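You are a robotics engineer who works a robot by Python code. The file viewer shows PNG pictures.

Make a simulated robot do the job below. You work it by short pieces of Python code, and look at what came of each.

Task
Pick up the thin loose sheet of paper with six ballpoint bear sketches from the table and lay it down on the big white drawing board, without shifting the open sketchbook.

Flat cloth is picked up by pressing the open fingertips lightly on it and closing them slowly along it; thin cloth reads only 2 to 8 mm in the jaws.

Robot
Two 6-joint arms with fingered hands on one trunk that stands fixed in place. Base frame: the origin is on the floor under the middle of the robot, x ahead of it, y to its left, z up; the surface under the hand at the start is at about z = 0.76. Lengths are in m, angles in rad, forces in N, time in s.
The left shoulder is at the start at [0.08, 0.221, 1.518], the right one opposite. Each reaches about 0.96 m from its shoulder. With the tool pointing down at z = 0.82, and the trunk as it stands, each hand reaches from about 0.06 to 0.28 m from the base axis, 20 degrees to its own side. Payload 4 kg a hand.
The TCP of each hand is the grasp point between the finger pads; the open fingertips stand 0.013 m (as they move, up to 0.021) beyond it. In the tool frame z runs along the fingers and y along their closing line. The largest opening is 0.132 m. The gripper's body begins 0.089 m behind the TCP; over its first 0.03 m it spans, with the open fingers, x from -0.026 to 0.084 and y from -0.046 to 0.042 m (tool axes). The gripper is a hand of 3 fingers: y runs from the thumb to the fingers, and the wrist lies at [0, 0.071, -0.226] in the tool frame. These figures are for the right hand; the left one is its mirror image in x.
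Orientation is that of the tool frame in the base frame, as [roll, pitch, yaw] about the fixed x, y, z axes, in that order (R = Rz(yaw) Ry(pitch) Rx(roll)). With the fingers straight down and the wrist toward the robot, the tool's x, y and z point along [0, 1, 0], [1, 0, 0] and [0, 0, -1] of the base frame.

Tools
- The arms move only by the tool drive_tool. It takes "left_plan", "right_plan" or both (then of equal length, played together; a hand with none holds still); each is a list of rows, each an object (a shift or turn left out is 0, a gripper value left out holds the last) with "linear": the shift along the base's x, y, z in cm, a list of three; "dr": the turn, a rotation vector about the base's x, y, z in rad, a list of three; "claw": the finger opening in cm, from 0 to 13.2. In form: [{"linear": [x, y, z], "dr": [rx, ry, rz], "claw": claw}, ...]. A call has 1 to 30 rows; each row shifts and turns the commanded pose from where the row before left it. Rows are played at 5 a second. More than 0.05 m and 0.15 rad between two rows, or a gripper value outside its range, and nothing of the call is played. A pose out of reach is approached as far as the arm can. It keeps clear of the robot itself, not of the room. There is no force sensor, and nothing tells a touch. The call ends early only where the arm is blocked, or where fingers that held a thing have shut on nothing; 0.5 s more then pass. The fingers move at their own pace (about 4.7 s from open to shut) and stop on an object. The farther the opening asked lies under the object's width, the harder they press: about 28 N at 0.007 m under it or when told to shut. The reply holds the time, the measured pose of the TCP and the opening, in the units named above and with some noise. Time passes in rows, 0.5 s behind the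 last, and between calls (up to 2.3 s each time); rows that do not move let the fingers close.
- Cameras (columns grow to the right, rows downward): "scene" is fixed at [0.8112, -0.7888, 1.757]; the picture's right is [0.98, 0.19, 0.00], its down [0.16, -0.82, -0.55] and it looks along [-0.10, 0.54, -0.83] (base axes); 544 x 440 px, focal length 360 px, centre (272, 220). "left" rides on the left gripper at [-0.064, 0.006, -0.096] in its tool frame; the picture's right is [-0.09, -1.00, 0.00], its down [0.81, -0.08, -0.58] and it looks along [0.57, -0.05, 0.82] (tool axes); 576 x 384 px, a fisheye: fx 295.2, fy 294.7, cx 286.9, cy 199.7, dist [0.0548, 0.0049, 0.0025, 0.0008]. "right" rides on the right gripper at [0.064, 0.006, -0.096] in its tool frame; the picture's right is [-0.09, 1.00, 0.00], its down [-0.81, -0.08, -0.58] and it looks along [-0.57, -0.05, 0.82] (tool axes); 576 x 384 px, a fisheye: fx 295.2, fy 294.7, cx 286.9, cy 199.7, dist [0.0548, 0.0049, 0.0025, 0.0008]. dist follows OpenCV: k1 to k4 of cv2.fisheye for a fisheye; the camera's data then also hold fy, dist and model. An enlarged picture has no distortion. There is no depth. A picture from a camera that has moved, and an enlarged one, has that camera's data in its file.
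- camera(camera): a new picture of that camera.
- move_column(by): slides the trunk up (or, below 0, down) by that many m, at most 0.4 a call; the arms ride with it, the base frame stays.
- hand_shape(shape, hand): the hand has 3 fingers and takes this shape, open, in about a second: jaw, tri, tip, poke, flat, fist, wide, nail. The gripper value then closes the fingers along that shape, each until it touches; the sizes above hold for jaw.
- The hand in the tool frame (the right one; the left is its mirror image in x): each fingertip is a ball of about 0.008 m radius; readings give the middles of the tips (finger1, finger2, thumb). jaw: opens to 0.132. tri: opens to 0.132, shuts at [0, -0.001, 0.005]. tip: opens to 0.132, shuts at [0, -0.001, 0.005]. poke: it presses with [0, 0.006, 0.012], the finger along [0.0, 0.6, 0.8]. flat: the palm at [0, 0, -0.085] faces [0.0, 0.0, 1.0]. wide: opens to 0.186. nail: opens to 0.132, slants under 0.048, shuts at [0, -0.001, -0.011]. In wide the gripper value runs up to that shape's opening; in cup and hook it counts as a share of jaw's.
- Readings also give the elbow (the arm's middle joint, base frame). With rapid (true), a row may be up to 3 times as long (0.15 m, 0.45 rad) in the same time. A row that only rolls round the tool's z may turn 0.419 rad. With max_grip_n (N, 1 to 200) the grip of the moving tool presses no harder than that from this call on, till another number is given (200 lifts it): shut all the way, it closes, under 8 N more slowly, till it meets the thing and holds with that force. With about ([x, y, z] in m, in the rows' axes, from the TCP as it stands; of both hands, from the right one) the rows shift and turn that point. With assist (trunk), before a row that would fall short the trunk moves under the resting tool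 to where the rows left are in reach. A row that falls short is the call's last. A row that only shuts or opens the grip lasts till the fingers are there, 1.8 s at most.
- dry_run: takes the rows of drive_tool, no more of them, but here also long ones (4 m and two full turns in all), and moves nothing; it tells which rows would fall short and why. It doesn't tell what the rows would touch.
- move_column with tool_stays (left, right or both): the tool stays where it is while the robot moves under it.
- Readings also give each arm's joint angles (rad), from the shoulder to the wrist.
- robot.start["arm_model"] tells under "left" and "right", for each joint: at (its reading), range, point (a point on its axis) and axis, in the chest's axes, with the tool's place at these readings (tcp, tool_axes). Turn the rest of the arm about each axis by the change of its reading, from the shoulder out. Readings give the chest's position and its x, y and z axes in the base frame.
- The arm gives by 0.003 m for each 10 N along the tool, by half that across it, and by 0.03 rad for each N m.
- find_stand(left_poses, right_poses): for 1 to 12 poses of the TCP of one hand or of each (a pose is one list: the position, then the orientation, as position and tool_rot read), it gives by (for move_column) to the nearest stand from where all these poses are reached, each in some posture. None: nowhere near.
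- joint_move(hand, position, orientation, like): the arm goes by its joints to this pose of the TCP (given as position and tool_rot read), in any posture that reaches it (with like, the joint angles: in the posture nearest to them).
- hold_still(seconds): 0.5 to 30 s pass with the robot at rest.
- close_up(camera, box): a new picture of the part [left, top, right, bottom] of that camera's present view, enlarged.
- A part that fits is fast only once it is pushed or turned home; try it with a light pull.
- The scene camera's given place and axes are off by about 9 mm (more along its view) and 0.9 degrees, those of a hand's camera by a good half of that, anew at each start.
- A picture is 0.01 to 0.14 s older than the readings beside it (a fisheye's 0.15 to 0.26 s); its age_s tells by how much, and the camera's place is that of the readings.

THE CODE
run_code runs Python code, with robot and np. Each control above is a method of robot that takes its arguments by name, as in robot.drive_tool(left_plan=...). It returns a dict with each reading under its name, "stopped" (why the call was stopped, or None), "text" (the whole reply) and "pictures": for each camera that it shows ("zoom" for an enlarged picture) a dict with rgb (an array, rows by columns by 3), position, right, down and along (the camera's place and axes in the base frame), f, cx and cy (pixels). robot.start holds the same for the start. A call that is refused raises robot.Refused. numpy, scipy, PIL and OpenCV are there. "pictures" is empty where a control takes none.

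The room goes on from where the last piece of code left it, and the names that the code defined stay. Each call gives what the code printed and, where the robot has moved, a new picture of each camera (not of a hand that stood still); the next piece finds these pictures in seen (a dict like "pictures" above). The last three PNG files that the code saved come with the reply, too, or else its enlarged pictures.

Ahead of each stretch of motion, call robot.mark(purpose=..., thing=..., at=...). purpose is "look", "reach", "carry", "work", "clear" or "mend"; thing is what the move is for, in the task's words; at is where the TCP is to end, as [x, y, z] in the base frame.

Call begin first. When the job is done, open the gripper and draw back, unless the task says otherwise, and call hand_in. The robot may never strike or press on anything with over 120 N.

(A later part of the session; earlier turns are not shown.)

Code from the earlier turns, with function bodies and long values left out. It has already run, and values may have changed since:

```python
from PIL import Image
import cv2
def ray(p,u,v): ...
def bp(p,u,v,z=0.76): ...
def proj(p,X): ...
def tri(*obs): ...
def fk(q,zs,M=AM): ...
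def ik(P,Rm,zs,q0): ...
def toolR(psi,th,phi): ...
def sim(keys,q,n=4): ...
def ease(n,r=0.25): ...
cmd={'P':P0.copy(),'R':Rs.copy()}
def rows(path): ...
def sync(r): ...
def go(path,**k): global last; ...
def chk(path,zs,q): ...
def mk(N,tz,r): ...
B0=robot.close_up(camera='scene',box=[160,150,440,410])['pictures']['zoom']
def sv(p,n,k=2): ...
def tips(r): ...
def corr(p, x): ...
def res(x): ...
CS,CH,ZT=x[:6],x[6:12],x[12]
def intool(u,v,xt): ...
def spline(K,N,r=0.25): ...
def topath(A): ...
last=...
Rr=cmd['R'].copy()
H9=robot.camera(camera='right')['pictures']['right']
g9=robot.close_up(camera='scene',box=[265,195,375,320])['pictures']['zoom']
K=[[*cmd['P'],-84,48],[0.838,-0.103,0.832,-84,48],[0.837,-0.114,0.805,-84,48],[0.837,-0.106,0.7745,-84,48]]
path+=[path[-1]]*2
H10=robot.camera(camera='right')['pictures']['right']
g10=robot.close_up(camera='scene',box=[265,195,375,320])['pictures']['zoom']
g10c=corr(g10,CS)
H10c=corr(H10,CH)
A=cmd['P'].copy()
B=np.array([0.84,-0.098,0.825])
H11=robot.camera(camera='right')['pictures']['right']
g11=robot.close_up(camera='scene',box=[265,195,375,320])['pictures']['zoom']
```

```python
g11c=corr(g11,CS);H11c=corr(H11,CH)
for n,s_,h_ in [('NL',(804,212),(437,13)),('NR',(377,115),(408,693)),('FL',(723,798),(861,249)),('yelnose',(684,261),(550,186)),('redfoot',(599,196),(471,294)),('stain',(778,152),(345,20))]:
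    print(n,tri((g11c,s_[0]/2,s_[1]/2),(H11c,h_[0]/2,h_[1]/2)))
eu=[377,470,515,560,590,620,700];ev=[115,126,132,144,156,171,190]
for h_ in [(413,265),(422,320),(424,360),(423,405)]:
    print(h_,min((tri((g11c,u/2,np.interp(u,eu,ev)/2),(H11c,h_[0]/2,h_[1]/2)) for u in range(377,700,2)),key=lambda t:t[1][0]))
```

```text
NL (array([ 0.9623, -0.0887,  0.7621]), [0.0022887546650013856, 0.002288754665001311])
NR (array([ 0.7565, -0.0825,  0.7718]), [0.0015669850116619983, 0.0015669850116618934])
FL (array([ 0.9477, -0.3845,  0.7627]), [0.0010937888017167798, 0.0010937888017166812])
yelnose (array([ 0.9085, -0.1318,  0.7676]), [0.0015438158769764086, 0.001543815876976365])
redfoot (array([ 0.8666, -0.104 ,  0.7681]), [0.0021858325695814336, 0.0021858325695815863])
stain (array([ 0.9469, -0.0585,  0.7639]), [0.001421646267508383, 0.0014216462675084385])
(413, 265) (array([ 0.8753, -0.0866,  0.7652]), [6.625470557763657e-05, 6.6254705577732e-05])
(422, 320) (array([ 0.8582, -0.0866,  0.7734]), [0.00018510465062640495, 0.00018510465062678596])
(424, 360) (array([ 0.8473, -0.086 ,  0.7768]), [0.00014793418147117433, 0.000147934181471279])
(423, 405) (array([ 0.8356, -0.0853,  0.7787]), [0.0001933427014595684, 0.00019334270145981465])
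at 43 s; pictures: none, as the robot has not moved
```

```python
A=cmd['P'].copy()
K=[[*A,-84,48],[0.855,-0.096,0.80,-84,48],[0.859,-0.095,0.774,-84,48]]
path=[(p,R,0.0) for p,R,_ in topath(spline(K,8,0.4))];path+=[path[-1]]*3
dr=robot.dry_run(right_plan=rows(path));print(dr['text'])
if 'every row' in dr['text']:
    robot.mark(purpose='mend',thing='ripple at the edge of the sheet of paper',at=[0.859,-0.095,0.776])
    go(path)
    H12=robot.camera(camera='right')['pictures']['right'];sv(H12,'c.png')
    if not last['stopped']:
        K=[[*cmd['P'],-84,48],[0.853,-0.091,0.82,-84,48],[0.815,-0.06,0.885,-84,48],[0.76,-0.02,0.93,-84,48]]
        pp=topath(spline(K,14,0.35))
        path=[(p,R,float(np.clip((i-3)*0.8,0,8))) for i,(p,R,_) in enumerate(pp)]
        robot.mark(purpose='clear',thing='thin loose sheet of paper with bear sketches',at=[0.76,-0.02,0.93])
        go(path)
H13=robot.camera(camera='right')['pictures']['right'];sv(H13,'a.png')
B1=robot.close_up(camera='scene',box=[160,150,440,410])['pictures']['zoom'];sv(B1,'b.png')
```

```text
every row is in reach
right fingertips at the last pose, as now bent (base frame): [[0.869, -0.095, 0.783], [0.851, -0.106, 0.771], [0.859, -0.094, 0.772]]
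time_s: 44.9
left_position: [0.4418, 0.5939, 0.5851]
left_tool_rot: [-3.14, 0.002, 1.567]
left_finger_gap: 0.132
left_shape: jaw
left_fingertips: [[-0.0123, 0.0741, 0.0048], [0.0117, 0.0736, 0.0051], [0.0001, -0.0748, 0.0039]]
left_joint angles: [0.712, 0.574, 0.0, 0.86, -0.469, -1.957, -0.775]
left_elbow: [0.2592, 0.3744, 0.8939]
right_position: [0.856, -0.0947, 0.7768]
right_tool_rot: [2.305, -0.435, 0.538]
right_finger_gap: 0.0
right_shape: jaw
right_fingertips: [[0.0121, 0.0049, 0.0055], [-0.0119, 0.0044, 0.005], [0.0009, -0.0022, 0.0033]]
right_joint angles: [-0.279, 0.92, 0.0, 0.672, -0.028, -1.133, 1.347]
right_elbow: [0.391, -0.134, 0.9964]
right joints allow a turn about the tool's z of: [1.222, -0.349]
trunk travel left (down, up): [-0.444, 0.396]
chest position: [0.0034, 0.0013, 1.192]
chest axes: [[1.0, 0.0001, -0.003], [-0.0001, 1.0, -0.0017], [0.003, 0.0017, 1.0]]
time_s: 48.2
left_position: [0.442, 0.5939, 0.5852]
left_tool_rot: [-3.14, 0.002, 1.567]
left_finger_gap: 0.132
left_shape: jaw
left_fingertips: [[-0.0123, 0.0741, 0.0048], [0.0117, 0.0736, 0.0051], [0.0001, -0.0748, 0.0039]]
left_joint angles: [0.712, 0.572, 0.0, 0.862, -0.469, -1.958, -0.775]
left_elbow: [0.2579, 0.3754, 0.8986]
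right_position: [0.7584, -0.0184, 0.9328]
right_tool_rot: [2.305, -0.438, 0.544]
right_finger_gap: 0.0789
right_shape: jaw
right_fingertips: [[0.0112, 0.0476, 0.0055], [-0.012, 0.0471, 0.005], [0.0004, -0.0491, 0.0043]]
right_joint angles: [-0.449, 0.796, 0.0, 1.377, -0.098, -1.721, 1.471]
right_elbow: [0.344, -0.0936, 0.957]
right joints allow a turn about the tool's z of: [1.396, -0.524]
trunk travel left (down, up): [-0.444, 0.396]
chest position: [0.0035, 0.0014, 1.192]
chest axes: [[1.0, 0.0, -0.0031], [0.0, 1.0, -0.0018], [0.0031, 0.0018, 1.0]]
at 48 s; pictures: scene, right, c.png, a.png, b.png
```

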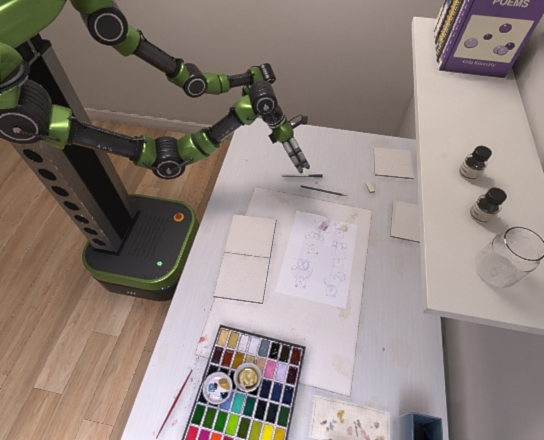

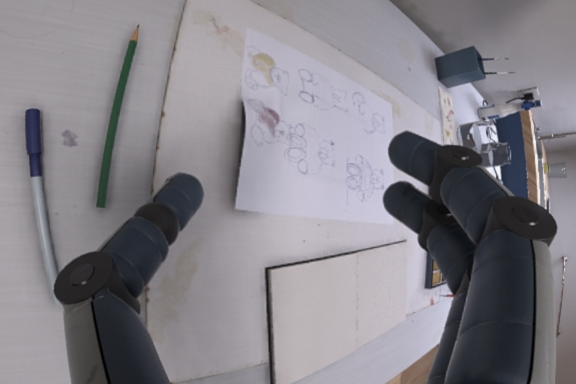

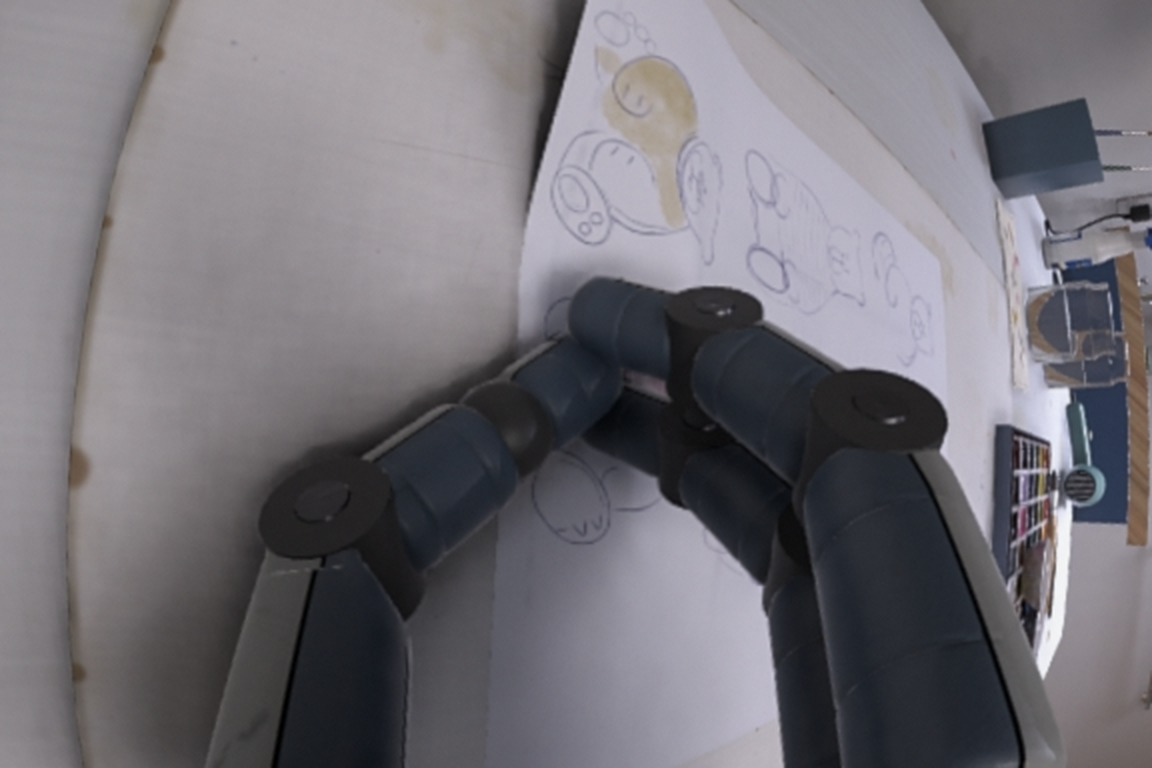

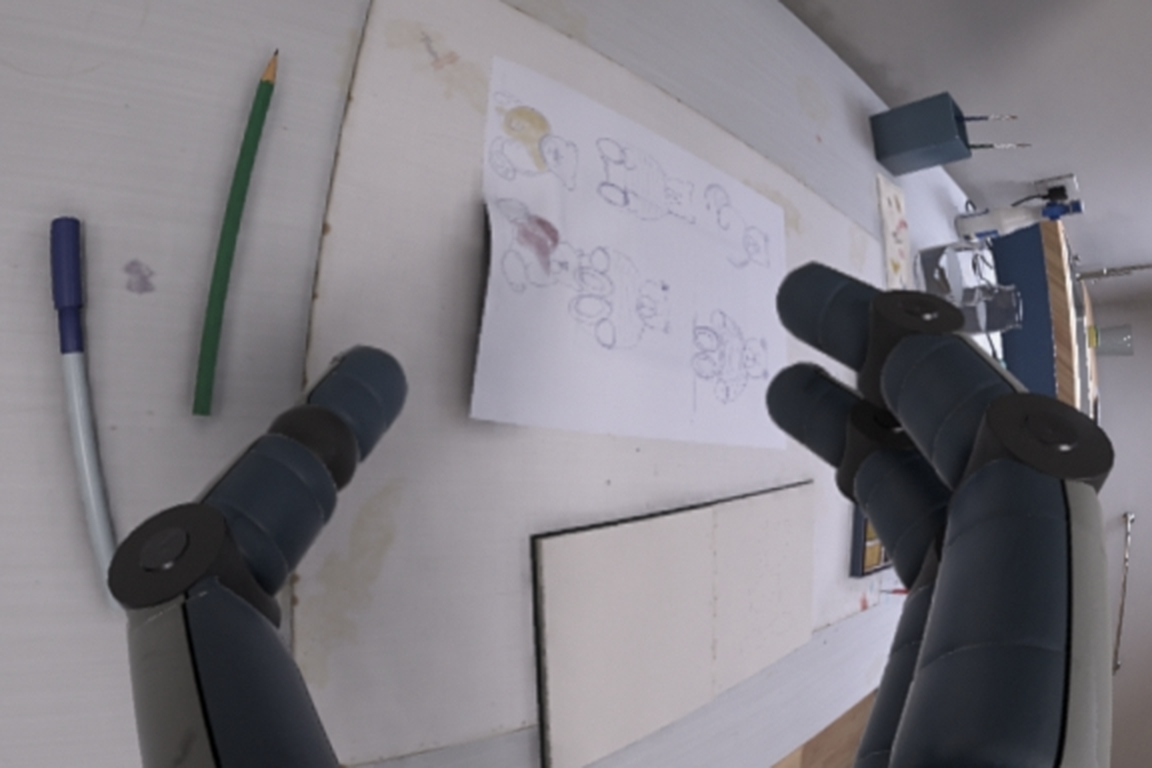

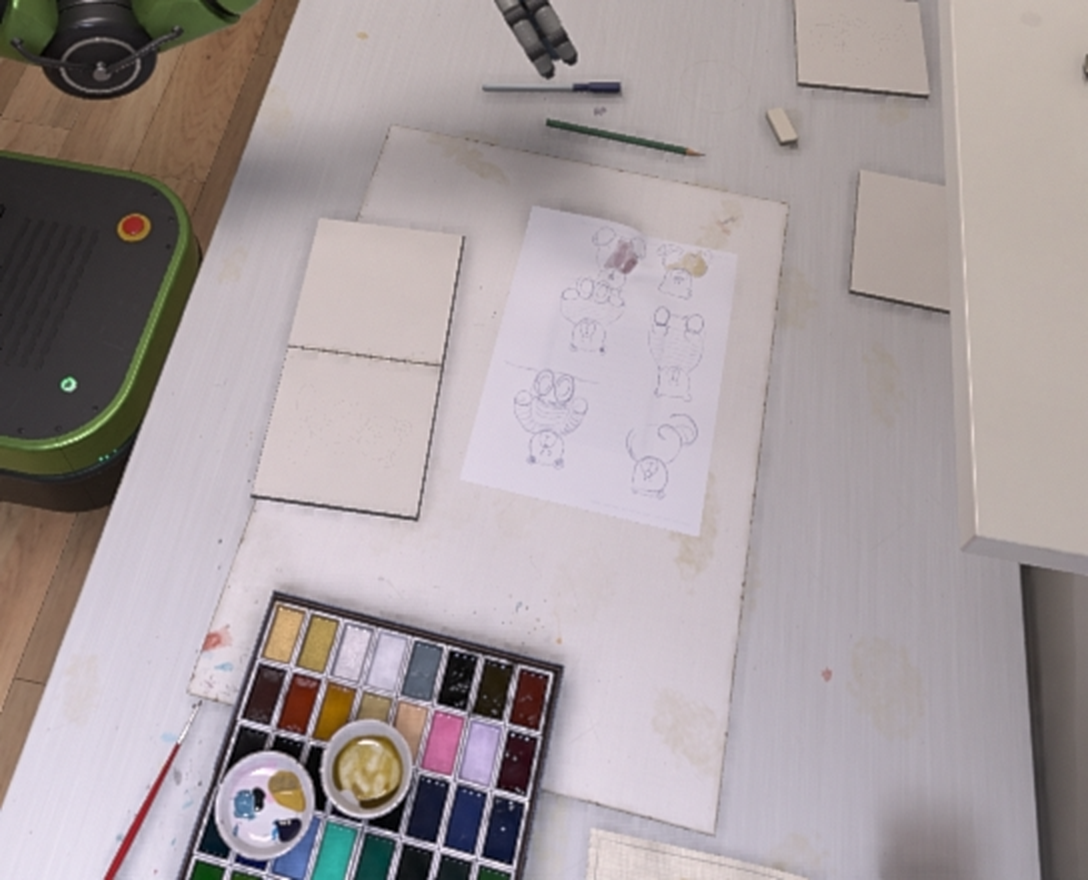

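```python
g13=robot.close_up(camera='scene',box=[265,195,375,320])['pictures']['zoom'];sv(g13,'b.png')
h13=robot.close_up(camera='right',box=[190,15,420,235])['pictures']['zoom'];sv(h13,'a.png')
crop=lambda p:np.array(Image.fromarray(p['rgb'][30:170,160:430]).resize((1080,560),Image.LANCZOS))
Image.fromarray(np.vstack([crop(g11),crop(g13)])).save('c.png')
a=cv2.cvtColor(B0['rgb'],cv2.COLOR_RGB2GRAY).astype(np.float32);b=cv2.cvtColor(B1['rgb'],cv2.COLOR_RGB2GRAY).astype(np.float32)
print('sketchbook shift px',cv2.phaseCorrelate(a[150:270,115:228].copy(),b[150:270,115:228].copy()))
```

```text
sketchbook shift px ((-0.006551244615685903, 0.01610242389796923), 0.9744356138176388)
at 48 s; pictures: b.png, a.png, c.png
```

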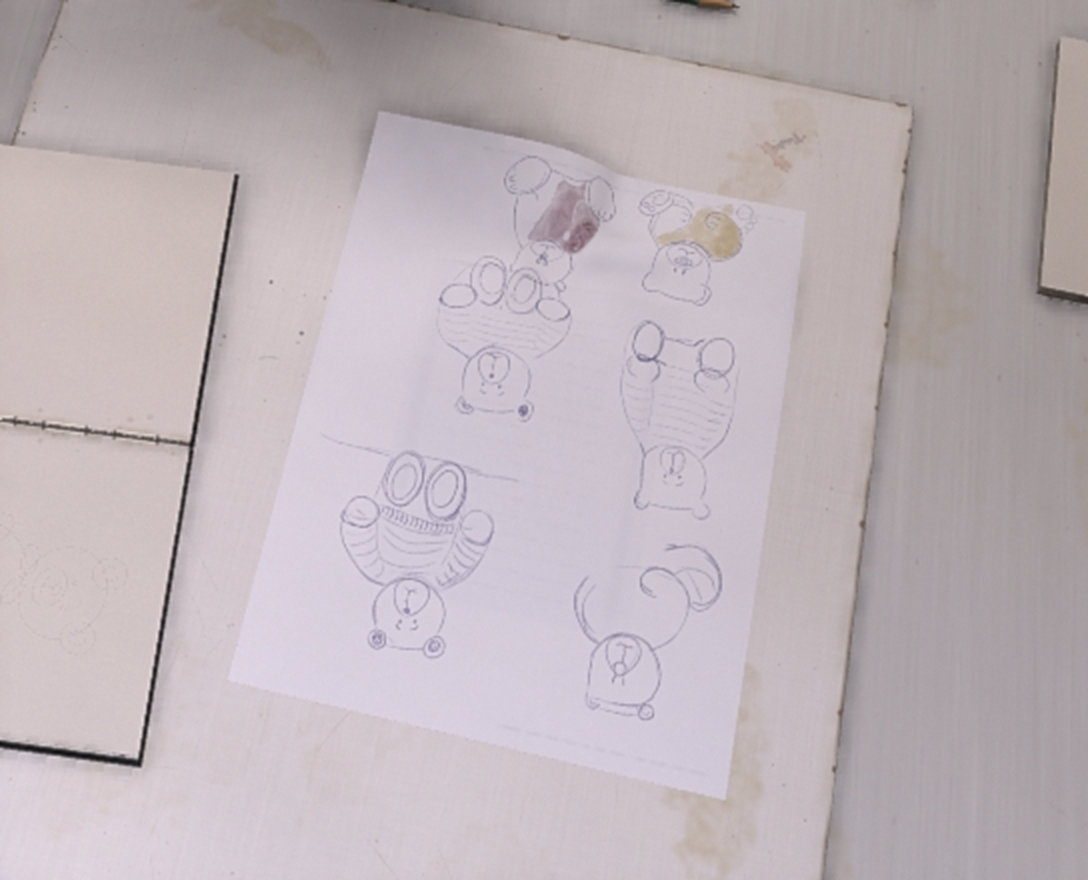

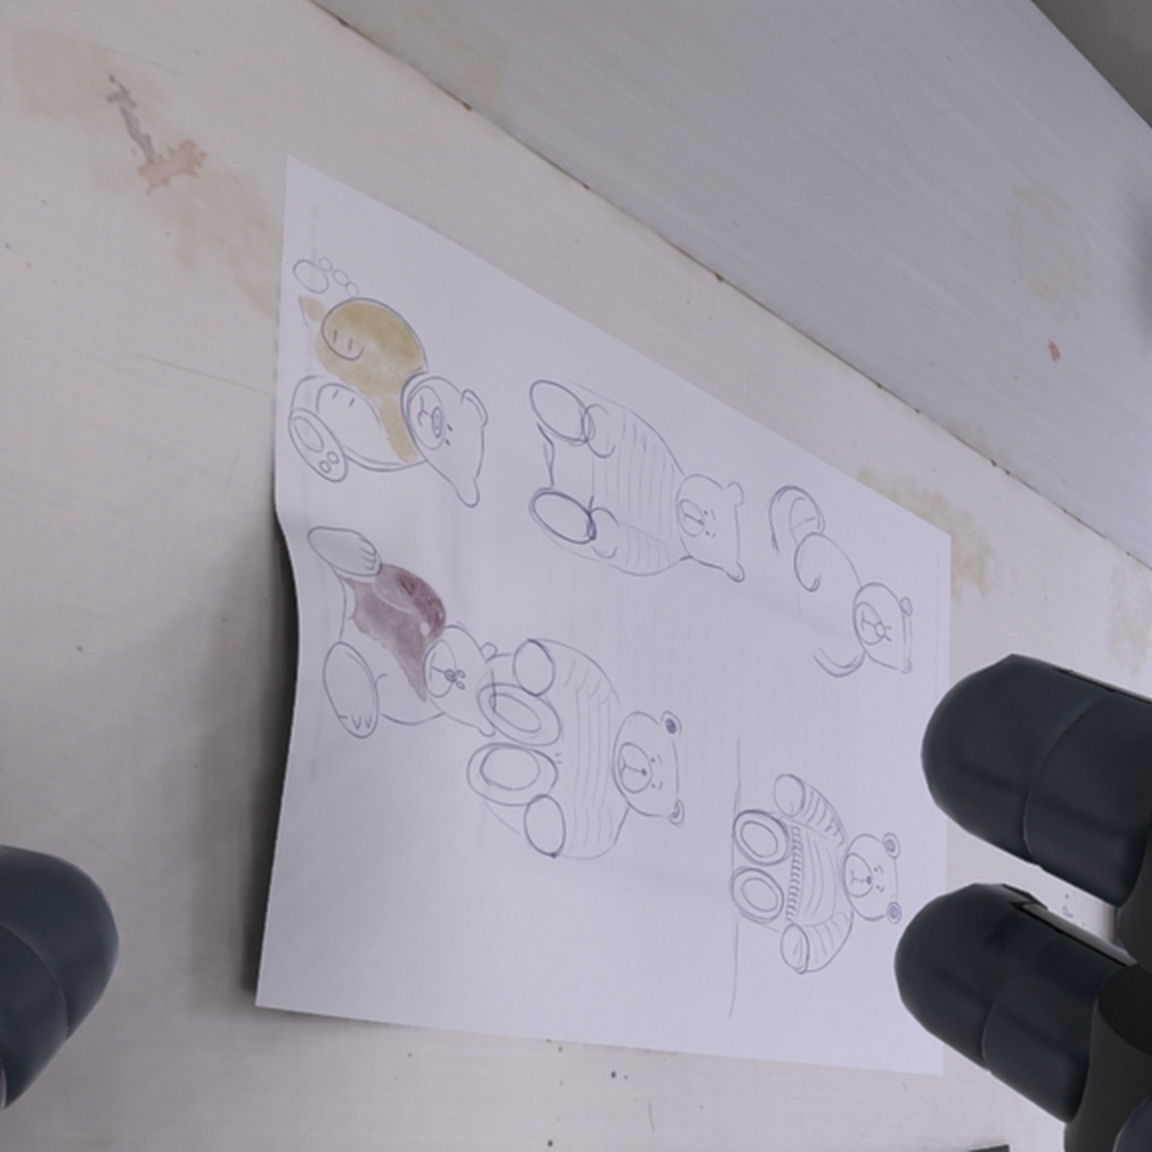

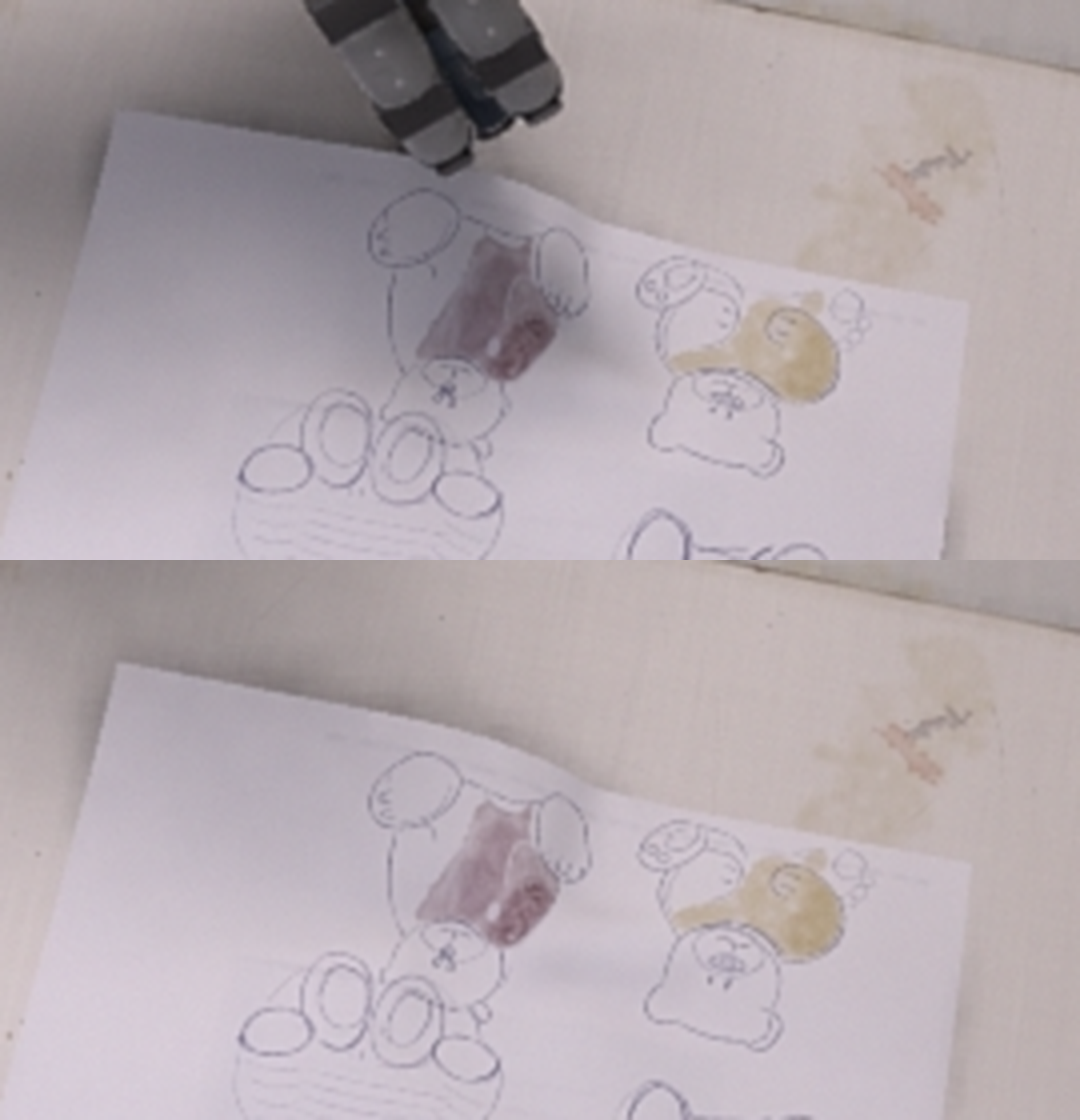

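Request:
hand_in()

```text
Handed in.
```

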